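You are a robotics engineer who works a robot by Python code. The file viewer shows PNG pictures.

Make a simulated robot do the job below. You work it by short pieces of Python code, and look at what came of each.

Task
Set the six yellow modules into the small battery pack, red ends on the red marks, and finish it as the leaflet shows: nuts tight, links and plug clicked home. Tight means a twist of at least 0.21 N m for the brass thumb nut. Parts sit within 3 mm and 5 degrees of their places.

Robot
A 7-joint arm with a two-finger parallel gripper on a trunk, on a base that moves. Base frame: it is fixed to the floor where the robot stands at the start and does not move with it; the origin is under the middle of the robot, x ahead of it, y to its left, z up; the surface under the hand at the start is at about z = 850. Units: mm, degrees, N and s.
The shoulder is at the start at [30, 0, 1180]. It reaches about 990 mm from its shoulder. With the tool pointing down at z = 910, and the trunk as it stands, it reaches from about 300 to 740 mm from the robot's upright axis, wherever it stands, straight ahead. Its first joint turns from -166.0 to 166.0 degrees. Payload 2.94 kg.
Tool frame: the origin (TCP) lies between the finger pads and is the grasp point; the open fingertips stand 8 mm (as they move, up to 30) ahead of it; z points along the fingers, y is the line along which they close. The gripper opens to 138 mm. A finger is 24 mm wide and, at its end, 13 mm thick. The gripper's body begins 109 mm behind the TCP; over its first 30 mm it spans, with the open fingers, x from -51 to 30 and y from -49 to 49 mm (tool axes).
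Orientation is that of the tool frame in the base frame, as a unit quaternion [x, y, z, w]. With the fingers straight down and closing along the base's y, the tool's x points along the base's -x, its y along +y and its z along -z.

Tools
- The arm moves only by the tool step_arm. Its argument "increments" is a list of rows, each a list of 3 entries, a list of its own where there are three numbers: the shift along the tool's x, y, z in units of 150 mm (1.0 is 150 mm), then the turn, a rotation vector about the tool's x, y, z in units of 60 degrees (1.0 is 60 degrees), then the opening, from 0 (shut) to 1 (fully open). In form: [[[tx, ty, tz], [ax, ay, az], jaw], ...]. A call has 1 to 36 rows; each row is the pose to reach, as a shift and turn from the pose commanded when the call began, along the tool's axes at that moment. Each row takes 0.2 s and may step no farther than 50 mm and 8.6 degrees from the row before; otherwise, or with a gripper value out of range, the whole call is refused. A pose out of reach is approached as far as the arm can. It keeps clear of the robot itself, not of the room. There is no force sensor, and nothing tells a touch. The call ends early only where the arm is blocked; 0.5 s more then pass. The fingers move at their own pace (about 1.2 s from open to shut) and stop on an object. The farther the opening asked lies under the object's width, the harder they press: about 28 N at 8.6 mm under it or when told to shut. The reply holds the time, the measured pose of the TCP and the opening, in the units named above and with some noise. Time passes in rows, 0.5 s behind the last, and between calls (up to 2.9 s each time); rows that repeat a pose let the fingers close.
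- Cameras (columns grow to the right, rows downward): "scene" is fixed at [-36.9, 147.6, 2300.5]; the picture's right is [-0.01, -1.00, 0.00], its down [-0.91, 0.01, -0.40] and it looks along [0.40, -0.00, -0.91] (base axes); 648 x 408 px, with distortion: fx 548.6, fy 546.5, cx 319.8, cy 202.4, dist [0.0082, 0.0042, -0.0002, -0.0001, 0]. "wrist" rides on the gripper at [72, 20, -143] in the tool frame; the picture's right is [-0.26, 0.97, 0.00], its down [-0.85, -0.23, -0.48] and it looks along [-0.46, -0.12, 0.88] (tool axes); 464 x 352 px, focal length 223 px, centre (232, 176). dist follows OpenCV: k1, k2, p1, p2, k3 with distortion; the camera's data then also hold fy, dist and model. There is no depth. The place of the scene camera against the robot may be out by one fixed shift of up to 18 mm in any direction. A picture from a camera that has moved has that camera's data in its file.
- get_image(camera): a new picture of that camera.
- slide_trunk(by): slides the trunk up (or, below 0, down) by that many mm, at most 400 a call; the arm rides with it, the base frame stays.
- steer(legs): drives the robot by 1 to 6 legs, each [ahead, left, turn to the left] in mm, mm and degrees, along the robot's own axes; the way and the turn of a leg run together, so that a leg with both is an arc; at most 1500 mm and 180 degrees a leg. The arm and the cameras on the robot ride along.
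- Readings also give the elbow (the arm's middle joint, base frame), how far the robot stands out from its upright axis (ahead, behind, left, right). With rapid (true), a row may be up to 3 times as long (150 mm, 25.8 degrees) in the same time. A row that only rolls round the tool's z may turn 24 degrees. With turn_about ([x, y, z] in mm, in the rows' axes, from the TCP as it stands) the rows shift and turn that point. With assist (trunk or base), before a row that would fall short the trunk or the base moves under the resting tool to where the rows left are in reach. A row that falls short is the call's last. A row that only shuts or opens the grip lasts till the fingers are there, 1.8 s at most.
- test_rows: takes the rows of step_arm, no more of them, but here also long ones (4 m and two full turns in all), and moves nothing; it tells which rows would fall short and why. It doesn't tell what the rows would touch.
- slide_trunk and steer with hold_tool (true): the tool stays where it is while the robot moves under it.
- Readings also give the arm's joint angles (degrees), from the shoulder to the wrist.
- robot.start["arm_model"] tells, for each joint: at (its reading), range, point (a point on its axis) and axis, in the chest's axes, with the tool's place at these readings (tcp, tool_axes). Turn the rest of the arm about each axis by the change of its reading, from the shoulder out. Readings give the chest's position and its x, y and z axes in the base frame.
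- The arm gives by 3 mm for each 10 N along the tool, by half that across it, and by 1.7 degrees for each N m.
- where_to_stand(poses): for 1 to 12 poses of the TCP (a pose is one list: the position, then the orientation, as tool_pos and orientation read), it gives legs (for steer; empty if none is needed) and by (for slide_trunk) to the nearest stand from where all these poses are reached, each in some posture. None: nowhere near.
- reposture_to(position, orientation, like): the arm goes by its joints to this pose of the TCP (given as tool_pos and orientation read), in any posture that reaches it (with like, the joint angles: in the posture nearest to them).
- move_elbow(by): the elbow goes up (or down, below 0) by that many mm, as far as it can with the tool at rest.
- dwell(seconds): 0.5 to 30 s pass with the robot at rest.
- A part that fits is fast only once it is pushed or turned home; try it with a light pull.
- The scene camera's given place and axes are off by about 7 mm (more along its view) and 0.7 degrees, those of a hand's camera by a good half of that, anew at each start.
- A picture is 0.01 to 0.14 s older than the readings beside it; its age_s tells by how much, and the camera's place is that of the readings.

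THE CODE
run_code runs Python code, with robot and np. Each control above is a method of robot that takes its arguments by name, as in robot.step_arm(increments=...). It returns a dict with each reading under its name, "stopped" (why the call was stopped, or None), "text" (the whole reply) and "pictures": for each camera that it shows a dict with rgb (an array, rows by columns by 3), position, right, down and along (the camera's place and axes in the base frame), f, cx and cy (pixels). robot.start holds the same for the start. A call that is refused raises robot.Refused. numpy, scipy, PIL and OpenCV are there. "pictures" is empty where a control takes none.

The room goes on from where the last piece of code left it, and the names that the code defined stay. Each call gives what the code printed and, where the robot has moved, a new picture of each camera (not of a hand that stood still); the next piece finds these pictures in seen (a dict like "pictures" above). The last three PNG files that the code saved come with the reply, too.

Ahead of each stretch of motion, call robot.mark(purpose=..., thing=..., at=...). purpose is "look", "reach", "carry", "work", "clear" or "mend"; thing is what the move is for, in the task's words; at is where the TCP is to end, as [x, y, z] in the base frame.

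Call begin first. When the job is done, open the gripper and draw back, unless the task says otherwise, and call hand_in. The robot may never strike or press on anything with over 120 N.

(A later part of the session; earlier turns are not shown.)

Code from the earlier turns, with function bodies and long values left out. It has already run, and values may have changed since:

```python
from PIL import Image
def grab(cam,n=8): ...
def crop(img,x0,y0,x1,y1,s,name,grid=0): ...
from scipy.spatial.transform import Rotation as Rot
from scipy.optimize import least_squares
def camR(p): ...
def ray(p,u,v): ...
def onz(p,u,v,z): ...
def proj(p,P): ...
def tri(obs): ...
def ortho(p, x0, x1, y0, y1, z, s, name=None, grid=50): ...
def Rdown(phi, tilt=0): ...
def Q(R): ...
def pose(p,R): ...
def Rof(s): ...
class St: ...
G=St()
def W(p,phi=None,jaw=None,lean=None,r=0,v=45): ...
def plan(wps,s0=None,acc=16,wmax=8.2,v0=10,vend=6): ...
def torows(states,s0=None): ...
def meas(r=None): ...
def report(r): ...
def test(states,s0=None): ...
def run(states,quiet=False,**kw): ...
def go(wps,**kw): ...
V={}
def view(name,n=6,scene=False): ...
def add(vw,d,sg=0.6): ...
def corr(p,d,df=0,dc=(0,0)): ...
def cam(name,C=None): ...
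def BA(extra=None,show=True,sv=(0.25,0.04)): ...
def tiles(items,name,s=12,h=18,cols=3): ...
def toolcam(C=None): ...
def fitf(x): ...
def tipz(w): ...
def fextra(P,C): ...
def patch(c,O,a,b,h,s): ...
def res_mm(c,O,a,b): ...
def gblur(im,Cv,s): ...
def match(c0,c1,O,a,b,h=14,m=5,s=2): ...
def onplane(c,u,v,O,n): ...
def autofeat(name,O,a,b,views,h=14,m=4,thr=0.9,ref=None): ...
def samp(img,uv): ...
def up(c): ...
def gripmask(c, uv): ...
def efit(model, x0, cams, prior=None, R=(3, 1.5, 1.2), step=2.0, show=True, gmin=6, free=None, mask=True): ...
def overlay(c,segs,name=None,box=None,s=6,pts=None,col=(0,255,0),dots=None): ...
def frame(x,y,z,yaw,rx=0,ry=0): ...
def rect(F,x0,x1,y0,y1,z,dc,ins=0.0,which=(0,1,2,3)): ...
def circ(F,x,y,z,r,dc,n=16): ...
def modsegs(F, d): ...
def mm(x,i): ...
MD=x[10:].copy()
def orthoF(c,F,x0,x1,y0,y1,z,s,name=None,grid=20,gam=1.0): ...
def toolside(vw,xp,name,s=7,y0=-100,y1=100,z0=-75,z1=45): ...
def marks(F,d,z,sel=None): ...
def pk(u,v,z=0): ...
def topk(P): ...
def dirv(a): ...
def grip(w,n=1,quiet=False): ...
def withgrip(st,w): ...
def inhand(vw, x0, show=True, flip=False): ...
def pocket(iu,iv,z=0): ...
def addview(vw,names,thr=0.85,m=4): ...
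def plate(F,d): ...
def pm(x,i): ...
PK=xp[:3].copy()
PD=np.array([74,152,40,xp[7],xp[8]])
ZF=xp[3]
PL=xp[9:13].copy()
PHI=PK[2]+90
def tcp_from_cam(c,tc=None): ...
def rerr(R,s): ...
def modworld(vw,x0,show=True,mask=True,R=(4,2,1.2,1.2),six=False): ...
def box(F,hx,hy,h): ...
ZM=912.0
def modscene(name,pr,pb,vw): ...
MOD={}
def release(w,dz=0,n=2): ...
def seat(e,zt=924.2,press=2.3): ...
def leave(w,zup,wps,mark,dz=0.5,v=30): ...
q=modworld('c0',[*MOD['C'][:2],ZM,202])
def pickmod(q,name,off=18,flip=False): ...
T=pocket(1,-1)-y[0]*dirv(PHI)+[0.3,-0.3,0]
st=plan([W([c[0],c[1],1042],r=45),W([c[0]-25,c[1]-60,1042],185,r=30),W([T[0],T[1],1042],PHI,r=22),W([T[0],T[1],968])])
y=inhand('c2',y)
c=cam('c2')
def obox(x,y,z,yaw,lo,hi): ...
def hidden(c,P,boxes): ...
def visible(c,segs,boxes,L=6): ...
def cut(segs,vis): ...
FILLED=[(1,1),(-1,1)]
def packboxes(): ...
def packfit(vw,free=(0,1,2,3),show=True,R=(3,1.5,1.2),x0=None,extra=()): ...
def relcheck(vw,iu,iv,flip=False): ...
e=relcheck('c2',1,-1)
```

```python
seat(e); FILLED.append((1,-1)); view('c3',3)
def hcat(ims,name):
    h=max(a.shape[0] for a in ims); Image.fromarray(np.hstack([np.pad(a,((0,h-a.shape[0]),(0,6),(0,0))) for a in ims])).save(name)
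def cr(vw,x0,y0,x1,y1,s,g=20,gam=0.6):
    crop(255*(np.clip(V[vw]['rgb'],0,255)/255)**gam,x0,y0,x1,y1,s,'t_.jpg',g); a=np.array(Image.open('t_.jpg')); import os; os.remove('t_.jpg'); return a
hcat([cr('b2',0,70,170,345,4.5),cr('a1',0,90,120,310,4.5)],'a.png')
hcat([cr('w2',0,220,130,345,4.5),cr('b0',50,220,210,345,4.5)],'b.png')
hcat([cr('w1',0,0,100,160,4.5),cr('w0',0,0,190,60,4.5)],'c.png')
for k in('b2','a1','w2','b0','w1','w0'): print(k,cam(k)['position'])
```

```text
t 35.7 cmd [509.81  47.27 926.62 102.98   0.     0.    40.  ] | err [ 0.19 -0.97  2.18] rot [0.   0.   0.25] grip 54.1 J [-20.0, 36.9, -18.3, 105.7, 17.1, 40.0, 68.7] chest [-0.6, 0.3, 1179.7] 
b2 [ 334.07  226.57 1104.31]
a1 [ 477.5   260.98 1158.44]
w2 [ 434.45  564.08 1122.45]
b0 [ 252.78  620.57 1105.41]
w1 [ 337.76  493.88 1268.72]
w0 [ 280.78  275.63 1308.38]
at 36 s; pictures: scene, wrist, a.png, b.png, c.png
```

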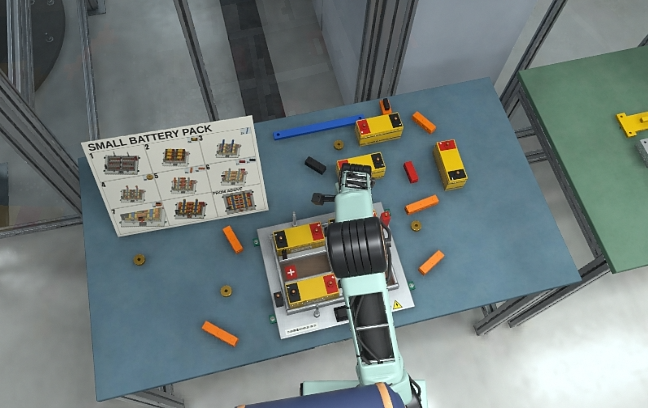

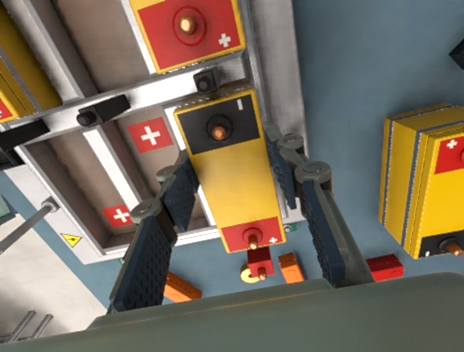

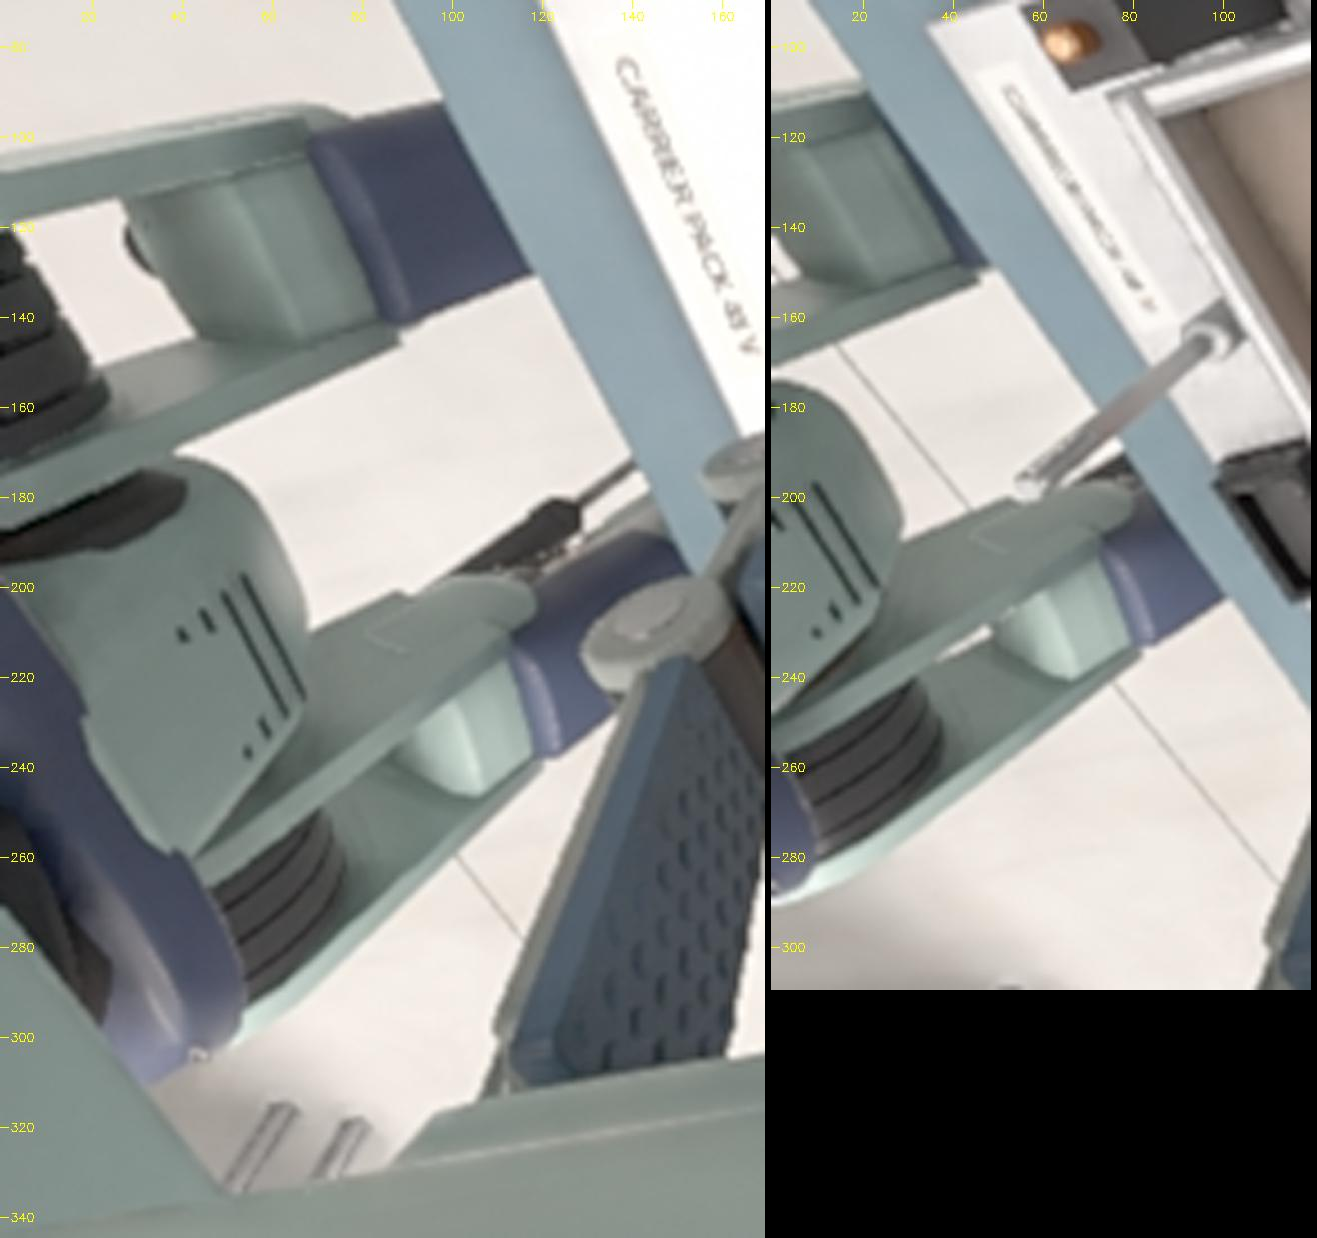

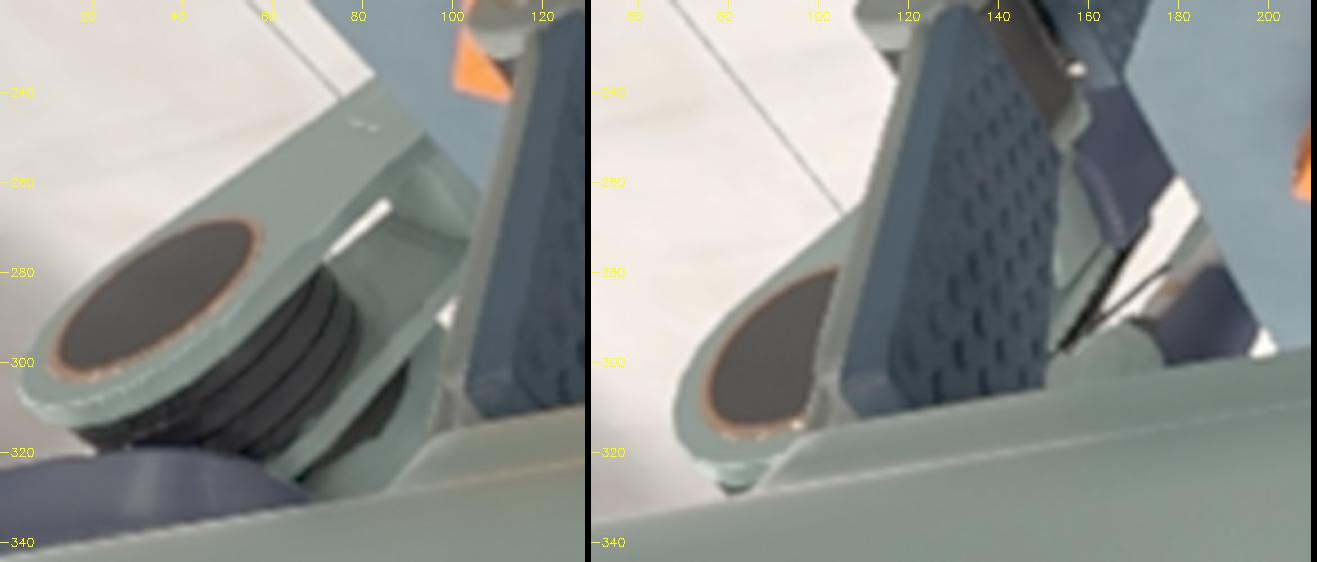

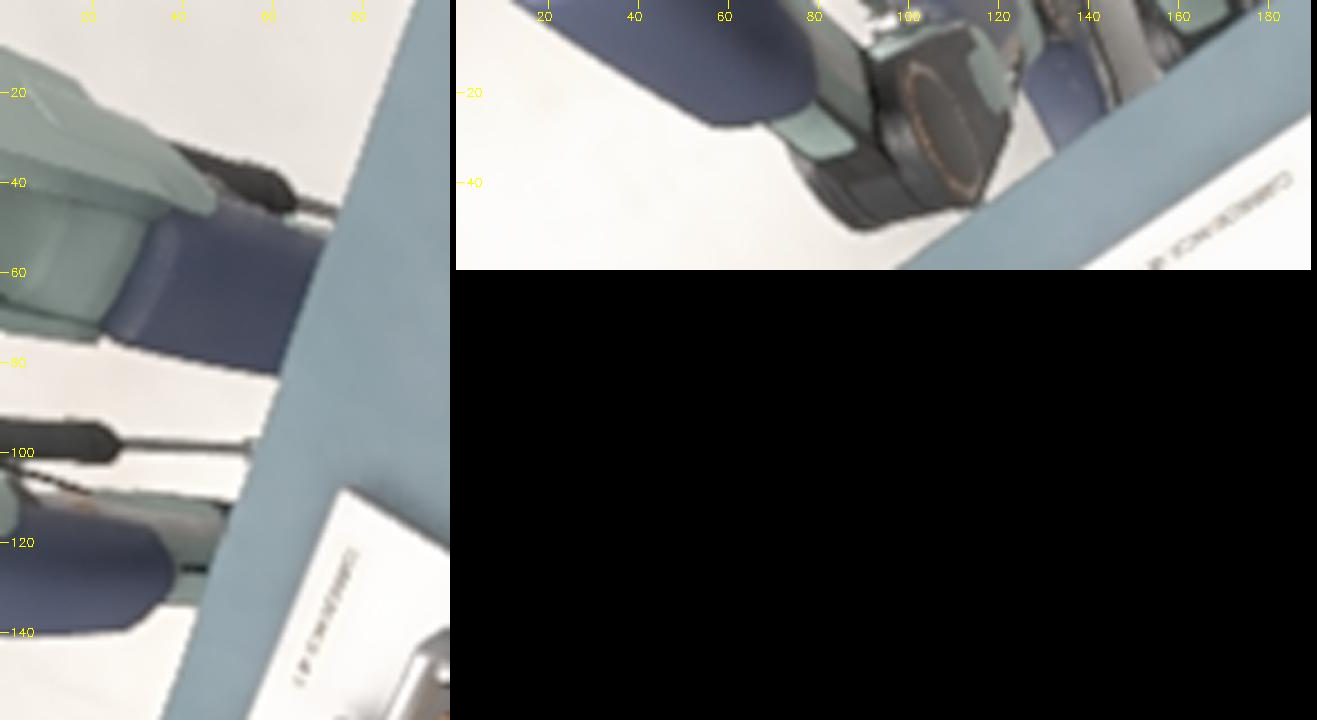

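```python
def T3(*o): return tri([(cam(v),u,w) for v,u,w in o])
print('vent b',T3(('b2',67.5,224.5),('a1',23.8,225.3)))
print('vent t',T3(('b2',53.5,197),('a1',10,196.5)))
print('L thigh plate end',T3(('b2',88.5,145.5),('a1',46.5,151.5),('w1',21.5,75.5)))
print('R thigh plate end',T3(('b2',120,239),('a1',82,234.5)))
print('R thigh navy',T3(('b2',122,237.5),('a1',84,233)))
print('L hip',T3(('w2',34.5,286),('b0',97,297)))
print('R block',T3(('b2',105,246.5),('a1',66.5,240.5)))
print('L block',T3(('b2',66,146),('a1',23,153)))
def ony(vw,u,v,yy): return onplane(cam(vw),u,v,np.array([0,yy,0.]),np.array([0,1.,0]))
for yy in(110,130,150):
    print(yy,'thigh front edge',[ony('w2',u,v,yy) for u,v in[(20,312),(45,301),(70,277),(94,250)]],'b2',[ony('b2',u,v,yy) for u,v in[(0,109),(68,100),(98,95)]])
for zz in (900,950,1000): print('pelvis navy front',zz,onz(cam('b2'),54,288,zz),onz(cam('b2'),19,227,zz))
print('knee R',[ony('w0',90,51,yy) for yy in(-110,-130,-150)],[ony('w0',105,29,yy) for yy in(-50,-70,-90)])
print('table edge',[topk(onz(cam('b2'),*uv,848)) for uv in[(52,0),(98,92),(205,295)]],topk([0,0,0]))
print('bar2 hole',T3(('c0',295.5,241.5),('c1',306,272)),'bar1 holeL',T3(('c0',240,237.7),('c1',242,267.7)),'holeR',T3(('c0',74.5,251),('c1',51.5,283)))
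print(topk(onz(cam('c0'),295.5,241.5,859)),topk(onz(cam('c0'),240,237.7,859)),topk(onz(cam('c0'),74.5,251,859)),'far edge',topk(onz(cam('c0'),260,259,848)))
for n in'DEF': print(n,topk([*MOD[n][:2],0]))
for n,uv,z in[('plug',(385.5,103.5),890),('linkFar',(423.5,122),865),('nut3',(338.3,143.7),864),('nut4',(415.8,225),864),('red',(410.5,171),866),('blk',(315,165),866),('long R',(422,204),866),('short R',(431.5,262),866),('short L',(232.5,238.5),866),('long L',(219.5,333),866)]:
    P=onz(cam('Sw2c'),*uv,z); print(n,P,topk(P))
```

```text
vent b (array([ 34.5 , -32.64, 797.74]), [4.9, 4.9])
vent t (array([ 32.98,  29.67, 793.17]), [0.6, 0.6])
L thigh plate end (array([ 47.16,  78.86, 683.46]), [1.4, 0.9, 1.0])
R thigh plate end (array([  46.01, -164.74,  692.24]), [0.1, 0.1])
R thigh navy (array([  49.77, -163.33,  688.36]), [0.2, 0.2])
L hip (array([-52.06, 171.34, 806.46]), [1.2, 1.2])
R block (array([  29.13, -153.44,  726.31]), [0.3, 0.3])
L block (array([ 38.19,  94.98, 729.51]), [0.6, 0.6])
110 thigh front edge [array([-108.08,  110.  ,  825.3 ]), array([-65.06, 110.  , 802.87]), array([-44.7 , 110.  , 740.41]), array([-29.72, 110.  , 651.44])] b2 [array([-345.25,  110.  ,  430.39]), array([-219.72,  110.  ,  312.51]), array([-164.91,  110.  ,  221.29])]
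130 thigh front edge [array([-84.18, 130.  , 838.39]), array([-43.06, 130.  , 816.95]), array([-23.59, 130.  , 757.24]), array([ -9.28, 130.  , 672.19])] b2 [array([-228.71,  130.  ,  546.01]), array([-124.71,  130.  ,  448.36]), array([-79.3 , 130.  , 372.78])]
150 thigh front edge [array([-60.29, 150.  , 851.48]), array([-21.06, 150.  , 831.02]), array([ -2.49, 150.  , 774.07]), array([ 11.17, 150.  , 692.94])] b2 [array([-112.16,  150.  ,  661.63]), array([-29.7, 150. , 584.2]), array([  6.3 , 150.  , 524.28])]
pelvis navy front 900 [ 72.15 -56.   900.  ] [ 78.09  56.75 900.  ]
pelvis navy front 950 [136.25  13.15 950.  ] [140.73  98.31 950.  ]
pelvis navy front 1000 [ 200.35   82.31 1000.  ] [ 203.38  139.87 1000.  ]
knee R [array([ 170.13, -110.  ,  576.04]), array([ 164.39, -130.  ,  538.06]), array([ 158.65, -150.  ,  500.08])] [array([130.14, -50.  , 555.63]), array([120.88, -70.  , 509.4 ]), array([111.63, -90.  , 463.16])]
table edge [array([-200.83,  242.19,  848.  ]), array([-203.26,  160.79,  848.  ]), array([-204.36, -205.29,  848.  ])] [-432.95   13.27    0.  ]
bar2 hole (array([819.15, 317.76, 868.5 ]), [0.2, 0.2]) bar1 holeL (array([822.11, 237.43, 867.25]), [0.4, 0.4]) holeR (array([880.51,  -4.45, 865.09]), [1.8, 1.8])
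[446.78 139.83 859.  ] [429.62  57.21 859.  ] [ 428.24 -198.74  859.  ] far edge [491.46  85.41 848.  ]
D [ 248.61 -145.4     0.  ]
E [ 366.37 -234.75    0.  ]
F [ 202.39 -401.44    0.  ]
plug [919.67 -86.89 890.  ] [ 443.02 -280.01  890.  ]
linkFar [ 868.94 -202.91  865.  ] [ 367.3 -381.5  865. ]
nut3 [794.28  58.96 864.  ] [ 354.   -109.53  864.  ]
nut4 [ 530.5  -150.44  864.  ] [  49.59 -253.62  864.  ]
red [ 700.01 -149.17  866.  ] [ 214.96 -290.83  866.  ]
blk [721.39 129.27 866.  ] [298.96 -24.51 866.  ]
long R [ 593.98 -173.22  866.  ] [ 106.24 -290.2   866.  ]
short R [ 421.08 -183.33  866.  ] [ -64.44 -260.82  866.  ]
short L [493.45 358.03 866.  ] [128.87 250.   866.  ]
long L [236.04 377.8  866.  ] [-117.34  327.66  866.  ]
at 36 s; pictures: none, as the robot has not moved
```

```python
def lean(a,th): return [-th*np.sin(np.radians(a)),th*np.cos(np.radians(a))]
def state(p,phi,ln=(0,0),jaw=70): return np.r_[p,phi,ln,jaw]
def can(*ss):
    r=robot.test_rows(increments=torows(np.array(ss))); return r['text']
aF=MOD['F'][2]+360
for th in(0,2,4):
    g=np.array([*MOD['F'][:2],917])+20*dirv(aF)
    print(th,can(state(g+[-100,100,90],150,lean(aF,th)),state(g+[0,0,52],aF,lean(aF,th)),state(g,aF,lean(aF,th)),state(g+[0,0,80],aF,lean(aF,th))))
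```

```text
0 would fall short: row 4 (row 4: the arm is stretched; short by 40.0 mm and 0.0 degrees; the last pose is in reach with the trunk moved by 50.0 mm; with assist the robot looks for a place from which the rows are in reach)
2 every row is in reach
4 every row is in reach
at 36 s; pictures: scene, wrist
```

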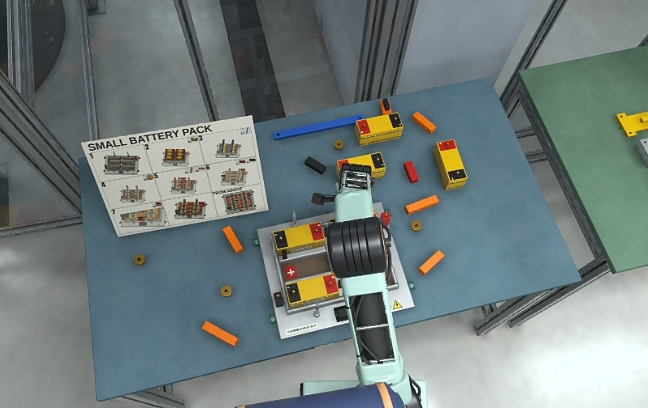

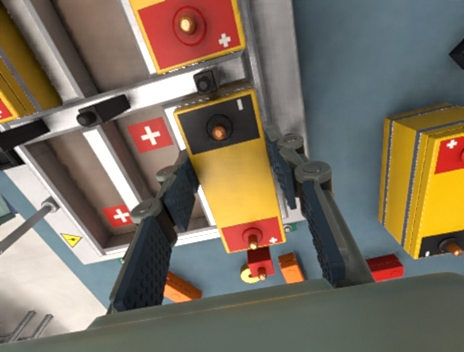

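```python
g=np.array([*MOD['F'][:2],917.5])+19*dirv(aF)
st=leave(62,1008,[W([g[0]-22,g[1]+18,1005],aF-3,74,lean(aF,4),r=30),W(g+[0,0,52],aF)],('yellow module','reach','yellow module',g),dz=1.5)
run(st); view('f0',4,True)
q=modworld('f0',[*MOD['F'][:2],ZM,aF])
crop(V['f0']['rgb'],0,0,464,352,3,'a.png',20)
```

```text
16 rows: every row is in reach
t 40.2 cmd [ 694.2  -263.31  969.5   190.83    0.75   -3.93   74.  ] | err [ 1.1  -1.09  1.3 ] rot [ 0.19 -0.01  0.09] grip 74.6 J [22.3, 69.6, -1.0, 31.1, 3.4, 76.1, -34.3] chest [-0.5, 0.3, 1179.5] 
efit [ 713.43 -260.65  911.64  190.7     0.      0.  ] sd [0.06 0.05 0.14 0.05] n [136] mad [0.07]
at 40 s; pictures: scene, wrist, a.png
```

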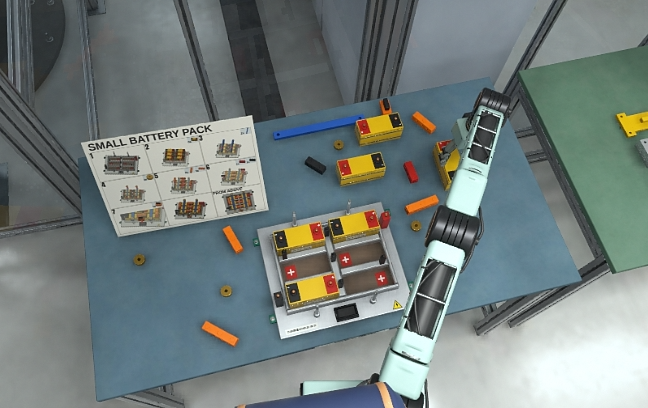

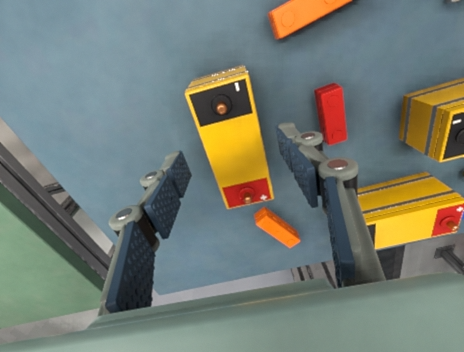

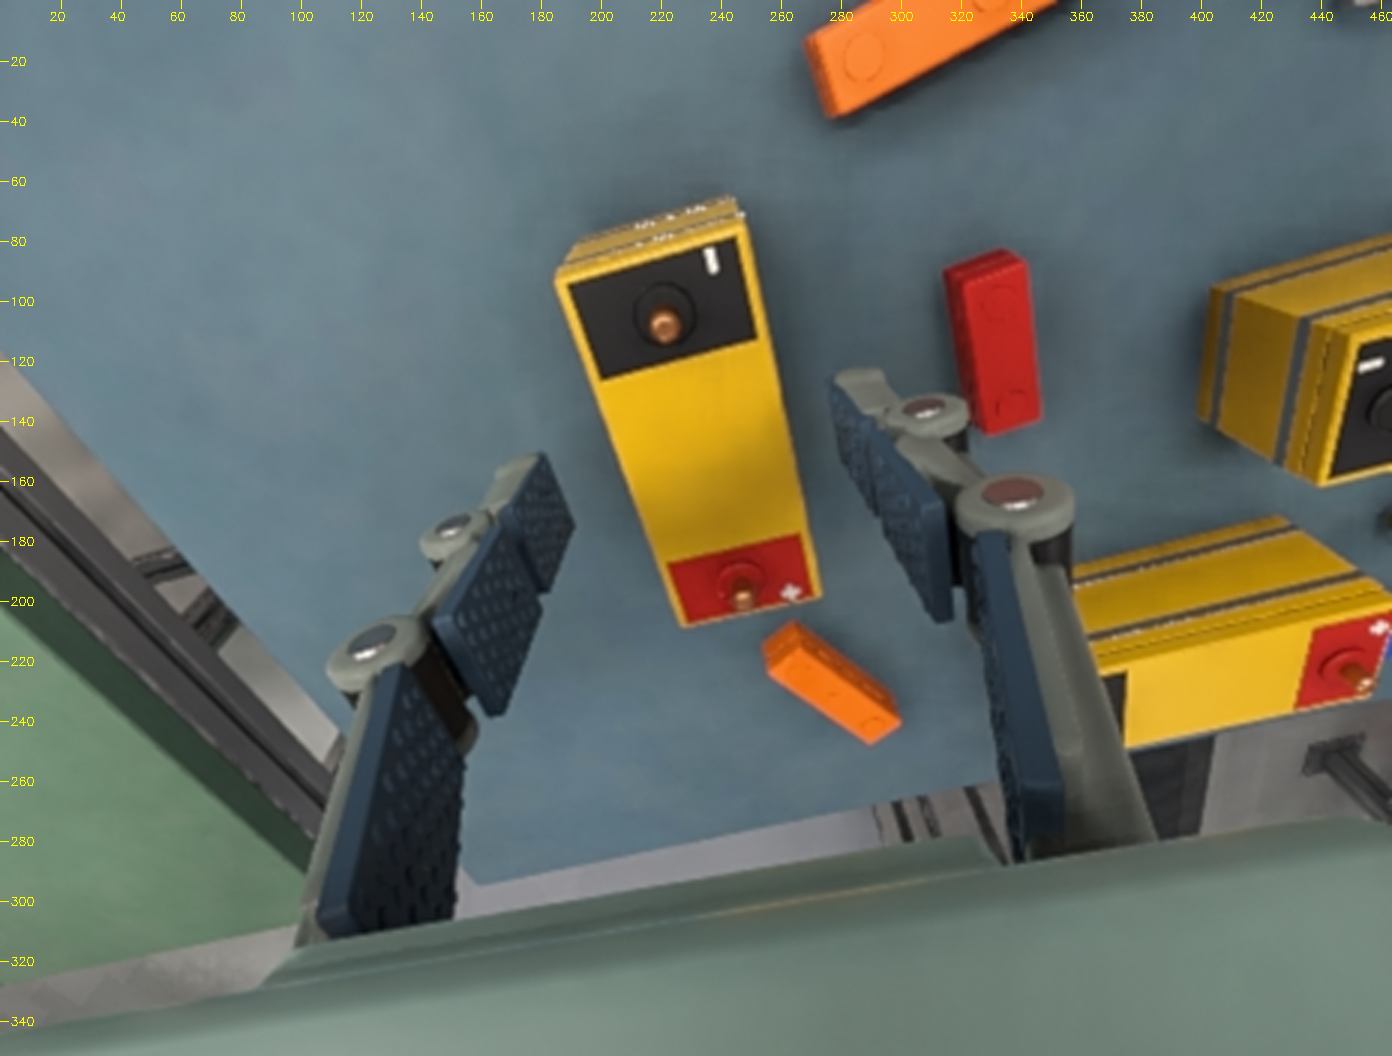

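```python
g=np.array([q[0],q[1],917.3])+19*dirv(q[3])
run(withgrip(plan([W(g,q[3],lean=lean(q[3],4),v=22)]),40))
view('f1',3); y=inhand('f1',[-19,0,-6,0,0,-4])
Dm=np.diag([1,-1,-1.])
sT=state([0,0,0],PHI,lean(PHI,4)); off=Rof(sT)@Dm@y[:3]; print(off)
T=pocket(-1,-1)-off+frame(0,0,0,PK[2])(0.3,-0.4,0)
robot.mark(purpose='carry',thing='yellow module',at=[T[0],T[1],928])
c=G.cmd[:3]
st=plan([W([c[0]-8,c[1]+3,985],r=25),W([c[0]-70,c[1]+50,1038],175,lean=lean(175,4),r=40),W([T[0],T[1],1038],PHI,lean=lean(PHI,4),r=22),W([T[0],T[1],968])]); r=test(st); print(st)
assert 'every row' in r['text']
run(st); view('f2',4); y=inhand('f2',y); e=relcheck('f2',-1,-1)
```

```text
t 41.8 cmd [ 694.76 -264.17  917.3   190.7     0.74   -3.93   40.  ] | err [-0.66  0.07  0.2 ] rot [ 0.32 -0.11  0.1 ] grip 54.3 J [22.4, 72.7, -0.9, 33.6, 3.5, 70.5, -34.5] chest [-0.5, 0.4, 1179.5] 
efit [-19.76  -0.15  -6.27  -0.12   0.1   -4.21] sd [0.05 0.04 0.12 0.04 0.21 0.08] n [168] mad [0.06]
[  4.72 -19.59  -4.88]
16 rows: every row is in reach
[[ 692.7  -263.4   934.72  190.7     0.74   -3.93   40.  ]
 [ 688.5  -261.68  967.42  190.61    0.74   -3.93   40.  ]
 [ 667.56 -246.62 1001.42  185.84    0.4    -3.95   40.  ]
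 [ 638.05 -224.05 1025.29  178.33   -0.11   -3.95   40.  ]
 [ 608.45 -199.73 1037.26  170.46   -0.57   -3.78   40.  ]
 [ 579.99 -174.81 1038.    162.59   -0.96   -3.45   40.  ]
 [ 551.61 -149.86 1038.    154.72   -1.35   -3.12   40.  ]
 [ 523.23 -124.91 1038.    146.85   -1.74   -2.78   40.  ]
 [ 494.85  -99.96 1038.    138.98   -2.13   -2.44   40.  ]
 [ 466.47  -75.   1038.    131.11   -2.51   -2.11   40.  ]
 [ 438.09  -50.05 1038.    123.24   -2.9    -1.77   40.  ]
 [ 409.71  -25.1  1038.    115.37   -3.29   -1.43   40.  ]
 [ 381.33   -0.14 1038.    107.5    -3.68   -1.1    40.  ]
 [ 365.51   13.77 1010.72  103.11   -3.9    -0.91   40.  ]
 [ 365.51   13.77  981.63  103.11   -3.9    -0.91   40.  ]
 [ 365.51   13.77  968.    103.11   -3.9    -0.91   40.  ]]
t 45.5 cmd [365.51  13.77 968.   103.11  -3.9   -0.91  40.  ] | err [-1.01  1.13 -0.2 ] rot [ 0.43 -0.15 -0.1 ] grip 54.3 J [-19.2, 14.3, -14.8, 134.9, 0.1, 30.5, 81.7] chest [1.1, 0.4, 1179.1] 
efit [-19.69  -0.18  -6.2   -0.14   0.12  -4.56] sd [0.05 0.04 0.12 0.04 0.23 0.08] n [168] mad [0.09]
efit [425.79  84.65  13.02  -0.17] sd [0.05 0.07 0.05 0.14] n [100] mad [0.06]
pack shift [ 0.95 -0.9  -0.17] module off pocket [-1.15  2.53] top z 962.0466755570119 yaw off -0.00 tilt [-0.22 -0.89]
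at 46 s; pictures: scene, wrist, a.png
```

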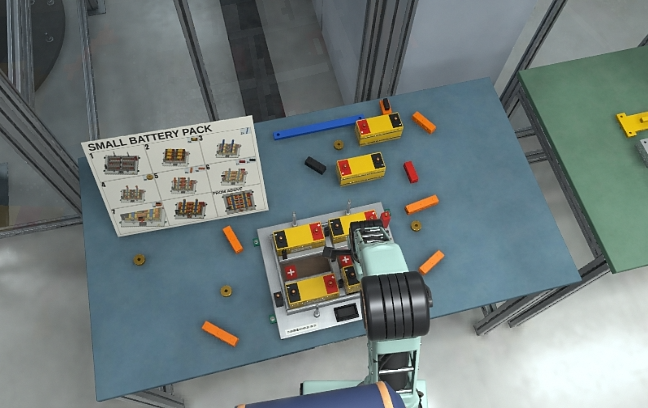

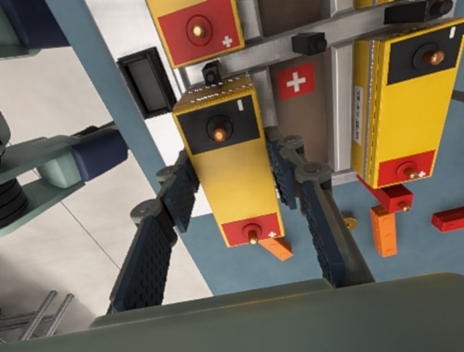

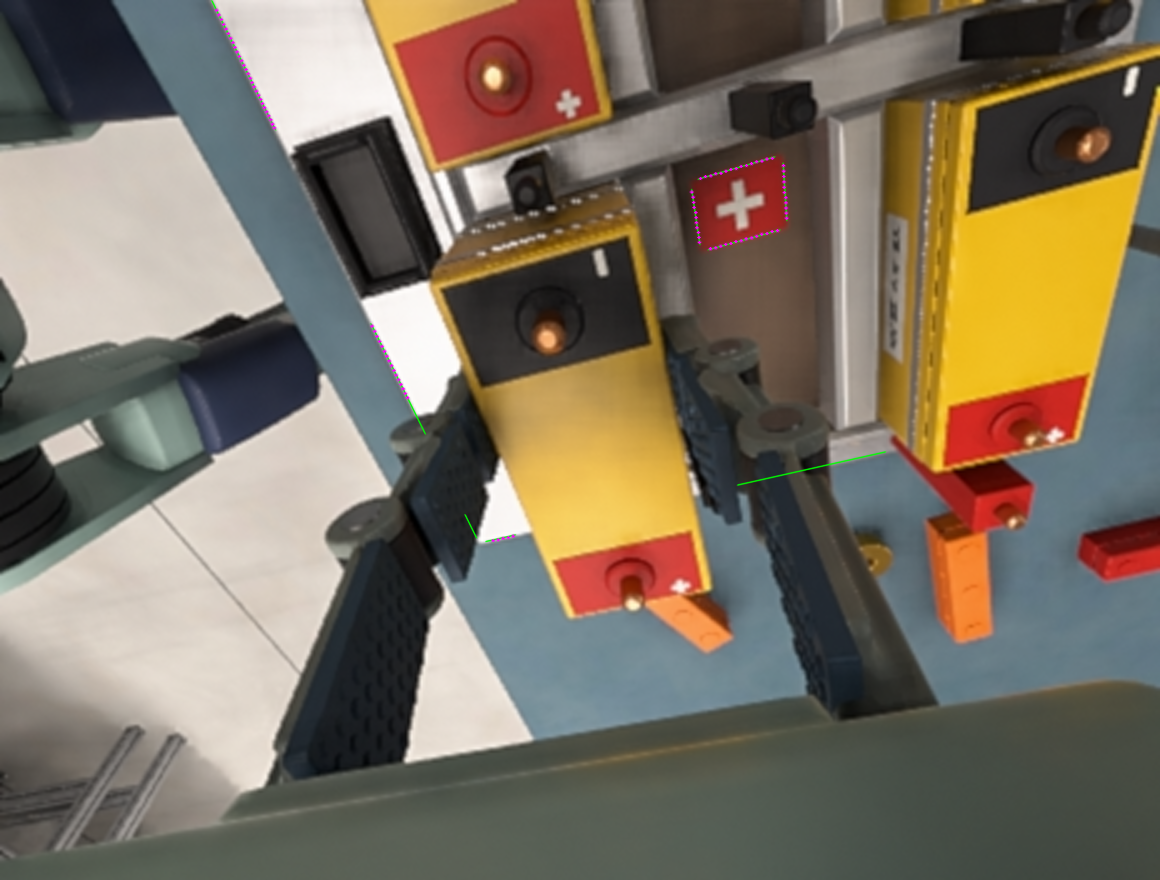

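```python
seat(e); FILLED.append((-1,-1))
PK[:2]=[425.4,84.4]; PK[2]=13.08; PHI=PK[2]+90
aD=MOD['D'][2]+180
g=np.array([*MOD['D'][:2],919.5])
st=leave(62,1008,[W([g[0]-15,g[1],1005],aD,74,(0,0),r=30),W(g+[0,0,50])],('yellow module','reach','yellow module',g),dz=1.0)
run(st); view('d0',4,True)
q=modworld('d0',[*MOD['D'][:2],ZM,aD+180])
crop(V['d0']['rgb'],0,0,464,352,3,'a.png',20)
```

```text
t 46.8 cmd [367.2   11.56 927.85 103.12  -3.9   -0.91  40.  ] | err [-1.    3.04  8.95] rot [ 0.25 -0.01 -0.11] grip 54.3 J [-17.9, 19.8, -13.6, 134.8, 1.9, 25.5, 80.2] chest [-1.1, 0.7, 1178.3] 
Traceback (most recent call last):
  File "code36", line 2, in <module>
    seat(e); FILLED.append((-1,-1))
    ~~~~^^^
  File "code27", line 5, in seat
    dz=r['tool_pos'][2]-z; assert dz<3.5,dz
                                  ^^^^^^
AssertionError: 8.946675557011758
at 47 s; pictures: scene, wrist
```

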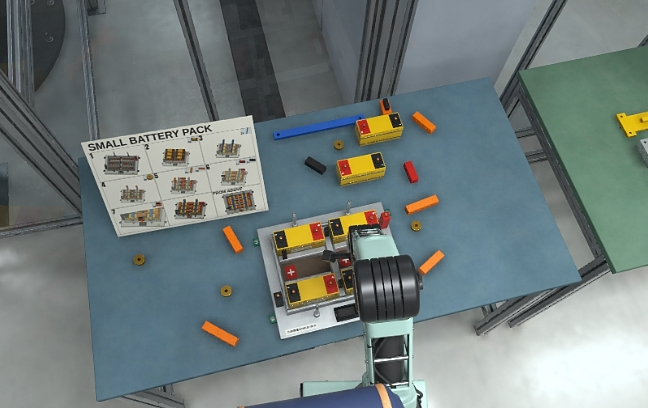

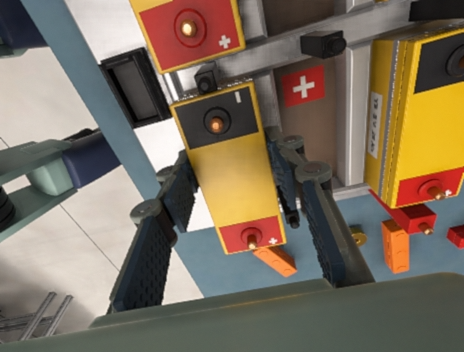

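```python
view('f3',6,True); y2=inhand('f3',y); 
ysave=y; y=y2; V['f3']['cmd'][2]+=9; e2=relcheck('f3',-1,-1); V['f3']['cmd'][2]-=9
crop(V['f3']['rgb'],100,30,400,300,4.5,'b.png',20)
```

```text
efit [-22.55  -0.15  -6.6    0.07  -0.44  -3.8 ] sd [0.11 0.05 0.19 0.05 0.32 0.14] n [82] mad [0.1]
efit [424.85  83.58  13.11  -0.09] sd [0.04 0.06 0.05 0.12] n [109] mad [0.07]
pack shift [-0.21 -1.73 -0.09] module off pocket [ 0.58 -1.9 ] top z 931.9543248160472 yaw off 0.16 tilt [-0.42 -0.02]
at 47 s; pictures: a.png, b.png
```

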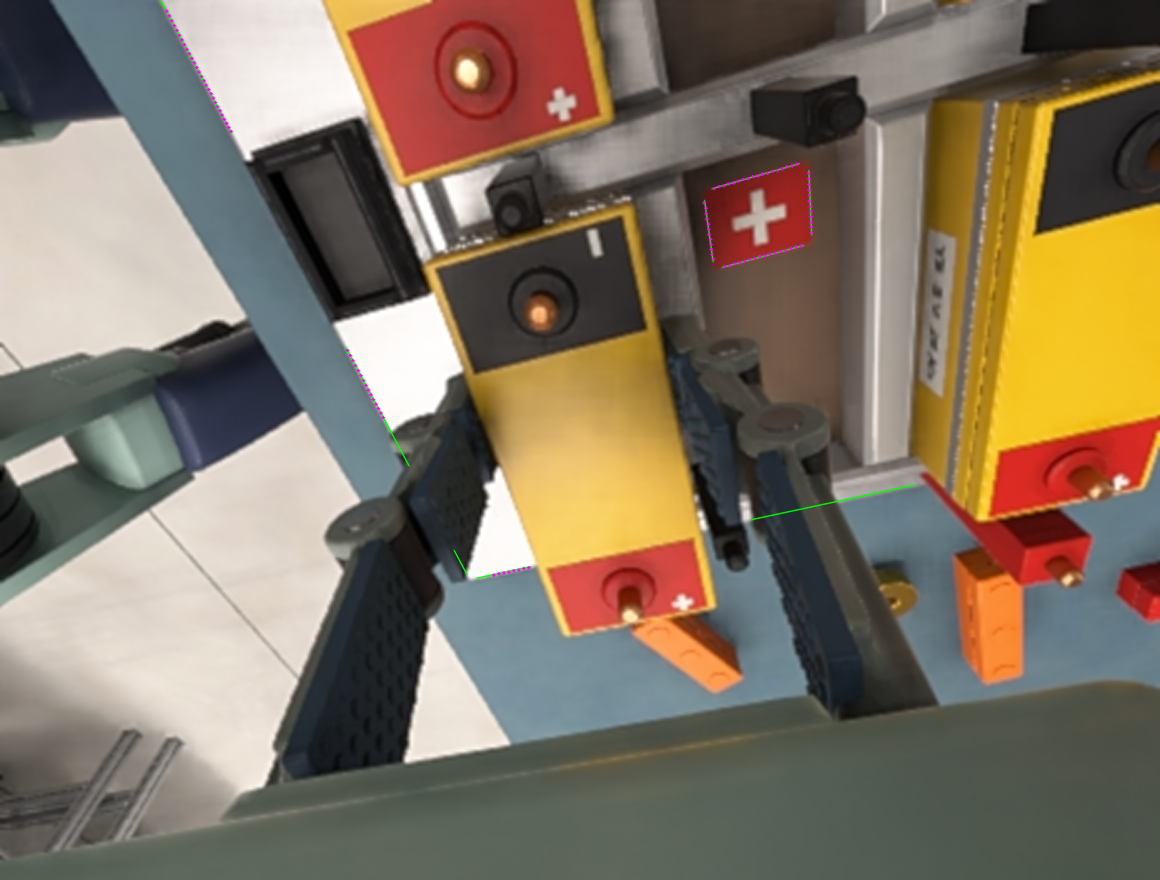

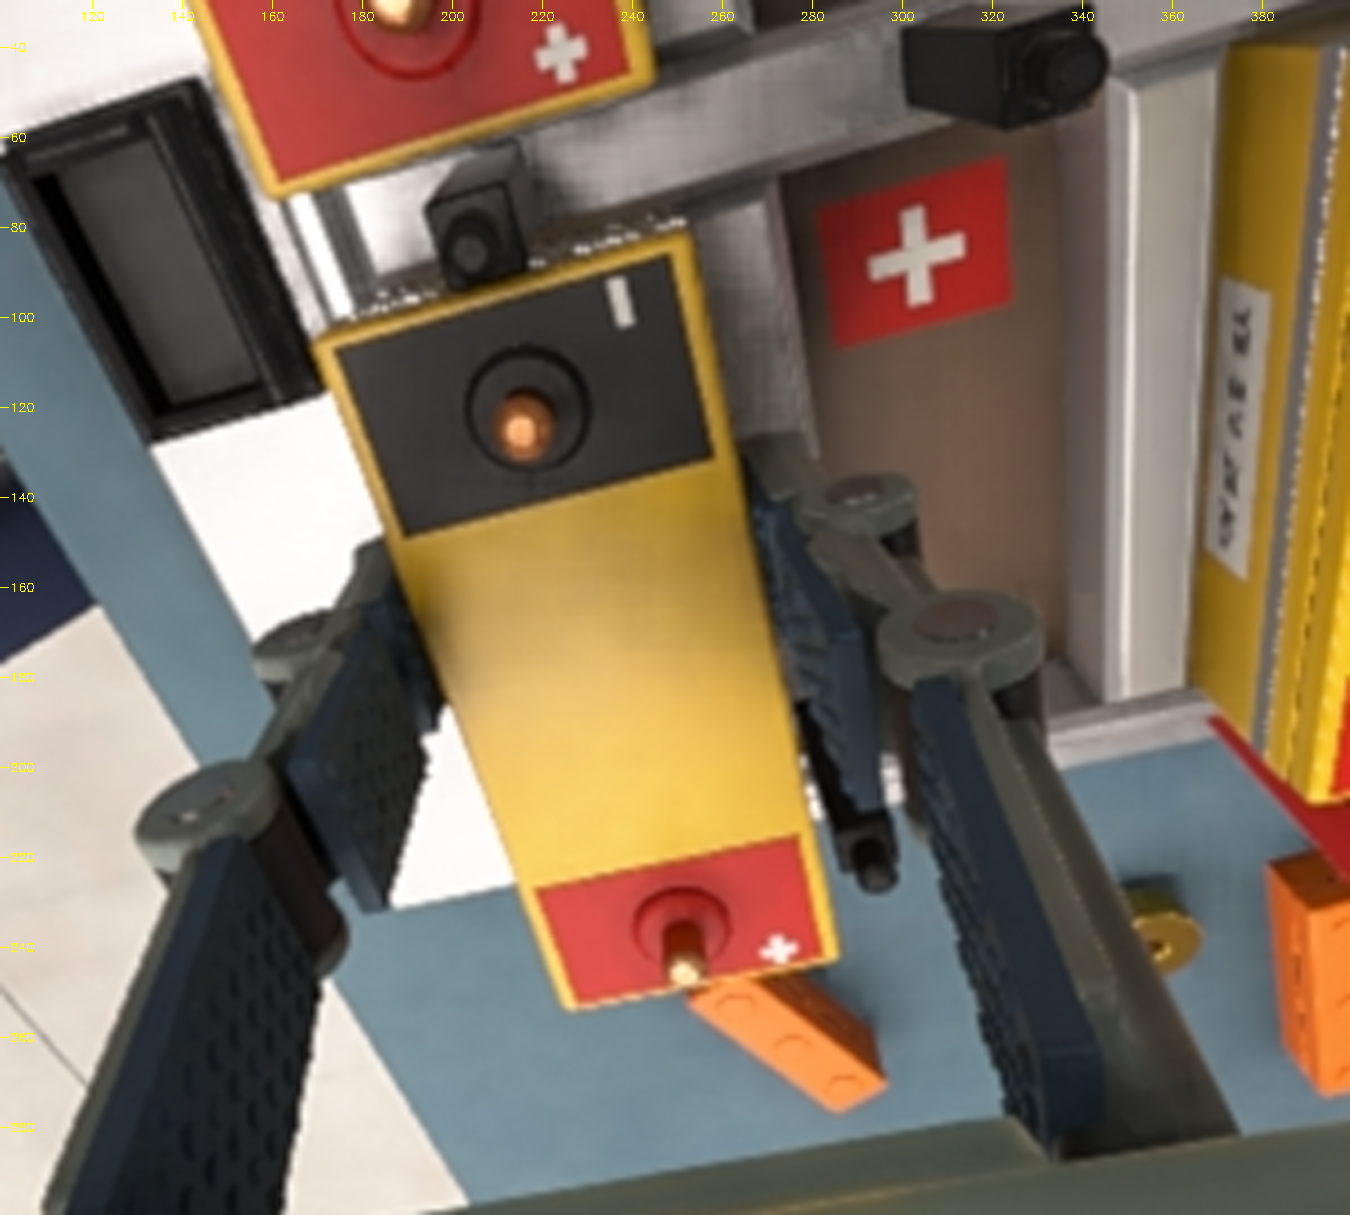

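```python
def modcorners(vw,uv,x0,intool=False):
    # corners: black outer L,R ; black inner L,R ; red inner L,R ; red outer L,R (L = local +y)
    a,b,hw=MD; c=cam(vw)
    P=[(b,hw),(b,-hw),(a,hw),(a,-hw),(-a,hw),(-a,-hw),(-b,hw),(-b,-hw)]
    s=least_squares(lambda y:(proj(c,[frame(*y)(*p) for p in P])-np.array(uv)).ravel(),x0); return s.x,np.abs(s.fun).max()
q0,er=modcorners('f3',[(174,107),(248.5,85.5),(189,148.5),(258,131),(218.7,226.5),(276.7,215),(228.5,251.5),(282,241)],[*pocket(-1,-1)[:2],932,PHI,0,0]); print(q0,er)
q=modworld('f3',q0,mask=False,six=True); xx=packfit('f3',extra=[obox(*q[:4],[-70,-29,-75],[70,29,12])])
Fm=frame(*q)
for nm,pp in[('black bottom',(65,0,-64)),('red bottom',(-65,0,-64)),('black top',(65,0,0)),('red top',(-65,0,0))]:
    print(nm,Rot.from_euler('z',-xx[2],degrees=True).apply(Fm(*pp)-[xx[0],xx[1],xx[3]]))
a,Ra=tcp_from_cam(cam('f3')); print('tcp',Rot.from_euler('z',-xx[2],degrees=True).apply(a-[xx[0],xx[1],xx[3]]),'cmd',topk(G.cmd[:3]))
print('in hand',Dm@Ra.T@(q[:3]-a))
overlay(cam('f3'),box(Fm,65,27,64)+modsegs(Fm,MD),'a.png',s=5)
```

```text
[368.83  -1.91 935.59 103.12  -0.64   5.92] 0.6020088711009066
efit [368.78  -1.77 936.48 102.99  -0.09   5.93] sd [0.03 0.05 0.1  0.04 0.25 0.09] n [176] mad [0.09]
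efit [424.85  83.59  13.09  -0.1 ] sd [0.04 0.06 0.05 0.12] n [104] mad [0.07]
black bottom [-73.73 -12.41 866.2 ]
red bottom [ -73.97 -141.72  879.63]
black top [-73.82  -5.8  929.86]
red top [ -74.06 -135.1   943.29]
tcp [-73.9  -55.02 937.06] cmd [-72.7  -58.79 927.85]
in hand [-15.36   0.06  -1.5 ]
at 47 s; pictures: a.png
```

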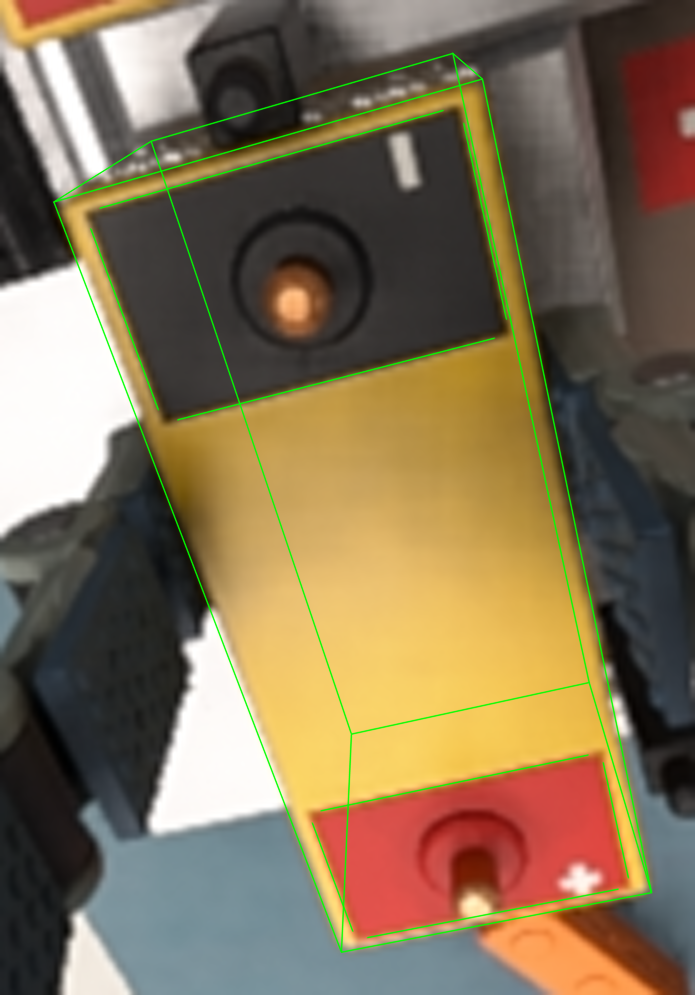

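```python
def state_from(p,R,jaw,phi_ref):
    zt=-R[:,2]; ax=np.cross([0,0,1.],zt); n=np.linalg.norm(ax); rv=ax/n*np.arctan2(n,zt[2]) if n>1e-9 else np.zeros(3)
    R0=Rot.from_rotvec(-rv).as_matrix()@R; phi=np.degrees(np.arctan2(R0[1,0],R0[0,0])); phi+=360*round((phi_ref-phi)/360)
    return np.r_[p,phi,np.degrees(rv[:2]),jaw]
def Rfr(yaw,rx=0,ry=0): return Rot.from_euler('z',yaw,degrees=True).as_matrix()@Rot.from_rotvec(np.radians([rx,ry,0])).as_matrix()
Rm=Rfr(*q[3:]); Rrel=Ra.T@Rm; prel=Ra.T@(q[:3]-a)
Rt=Rfr(PHI,0,0)@Rrel.T; pt=pocket(-1,-1,882+64)-Rt@prel+frame(0,0,0,PK[2])(0.2,-0.6,0)
s=state_from(pt,Rt,40,103); print(s,G.cmd)
robot.mark(purpose='mend',thing='yellow module',at=pt.tolist())
c=G.cmd
st=plan([W([c[0]-0.7,c[1]+2.6,c[2]+9],r=2,v=7),W(s[:3],s[3],lean=s[4:6],v=9)],v0=5,vend=4); print(st)
run(st); view('f4',4); y=inhand('f4',[*(Dm@prel),0,0,1.9]); e=relcheck('f4',-1,-1)
```

```text
[366.71   8.86 948.08 103.31   2.07   0.58  40.  ] [367.2   11.56 927.85 103.12  -3.9   -0.91  40.  ]
[[366.76  13.2  933.52 103.12  -3.9   -0.91  40.  ]
 [366.53  13.51 938.24 103.14  -3.16  -0.72  40.  ]
 [366.58  12.32 940.76 103.19  -1.82  -0.39  40.  ]
 [366.62  11.13 943.29 103.23  -0.48  -0.05  40.  ]
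 [366.67   9.93 945.81 103.27   0.87   0.28  40.  ]
 [366.71   8.86 948.08 103.31   2.07   0.58  40.  ]]
t 48.5 cmd [366.71   8.86 948.08 103.31   2.07   0.58  40.  ] | err [0.79 0.24 0.22] rot [ 0.14  0.   -0.08] grip 54.3 J [-7.9, 18.2, -8.9, 133.5, 10.2, 29.7, 67.3] chest [1.3, 0.7, 1179.0] 
efit [-14.97   0.05  -0.05  -0.16  -0.18   2.16] sd [0.04 0.03 0.1  0.04 0.24 0.09] n [178] mad [0.08]
efit [424.86  84.07  13.01  -0.76] sd [0.05 0.06 0.05 0.13] n [109] mad [0.07]
pack shift [-0.09 -1.25 -0.76] module off pocket [0.97 0.14] top z 946.8304252021958 yaw off 0.11 tilt [ 0.11 -0.29]
at 48 s; pictures: scene, wrist, a.png
```

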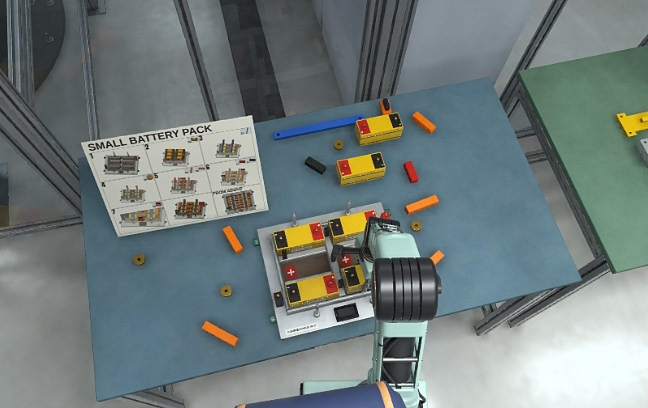

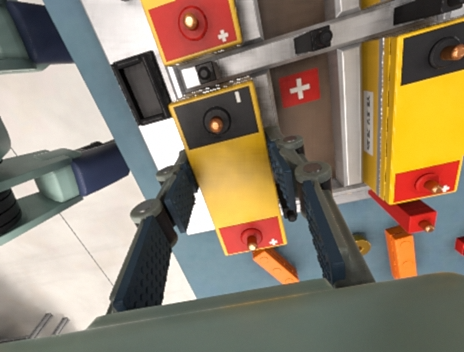

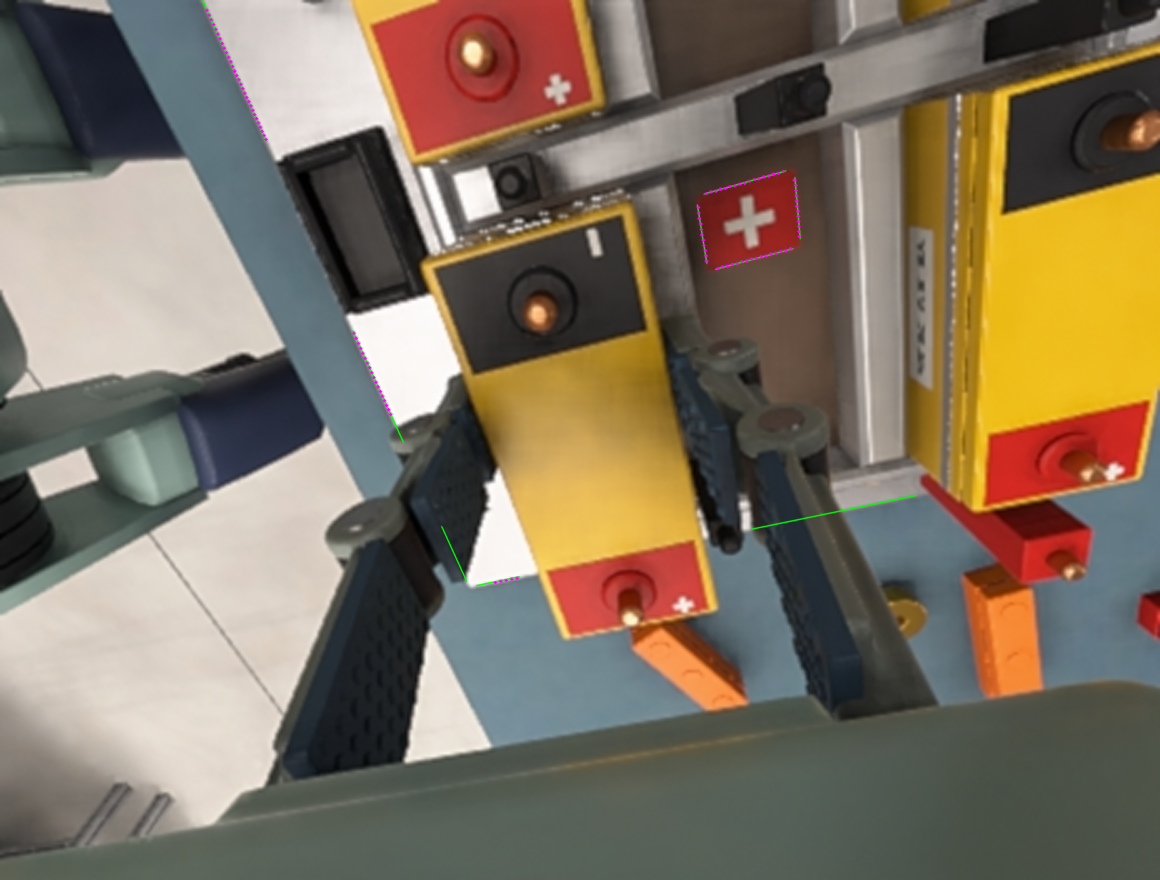

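```python
robot.mark(purpose='carry',thing='yellow module',at=[366,8.6,923.5])
c=G.cmd.copy(); d=frame(0,0,0,PK[2])(-0.7,0.1,0)
r=go([W([c[0]+d[0],c[1]+d[1],c[2]-4],r=2,v=6),W([c[0]+d[0],c[1]+d[1],923.6],v=7)],v0=4,vend=4)
view('f5',4); y=inhand('f5',y); e=relcheck('f5',-1,-1)
```

```text
t 49.5 cmd [366.01   8.8  923.6  103.31   2.07   0.58  40.  ] | err [0.19 1.7  2.5 ] rot [ 0.05  0.07 -0.07] grip 54.3 J [-6.9, 21.6, -7.8, 134.2, 11.8, 25.5, 65.7] chest [1.2, 1.0, 1179.1] 
efit [-15.1   -0.03  -0.07  -0.17  -0.12   1.9 ] sd [0.04 0.04 0.1  0.04 0.24 0.09] n [178] mad [0.08]
efit [425.74  85.7   13.11  -0.72] sd [0.04 0.05 0.05 0.1 ] n [115] mad [0.1]
pack shift [ 1.14  0.14 -0.72] module off pocket [-0.78  0.69] top z 924.1842112953252 yaw off 0.01 tilt [-0.02 -0.35]
at 49 s; pictures: scene, wrist, a.png
```

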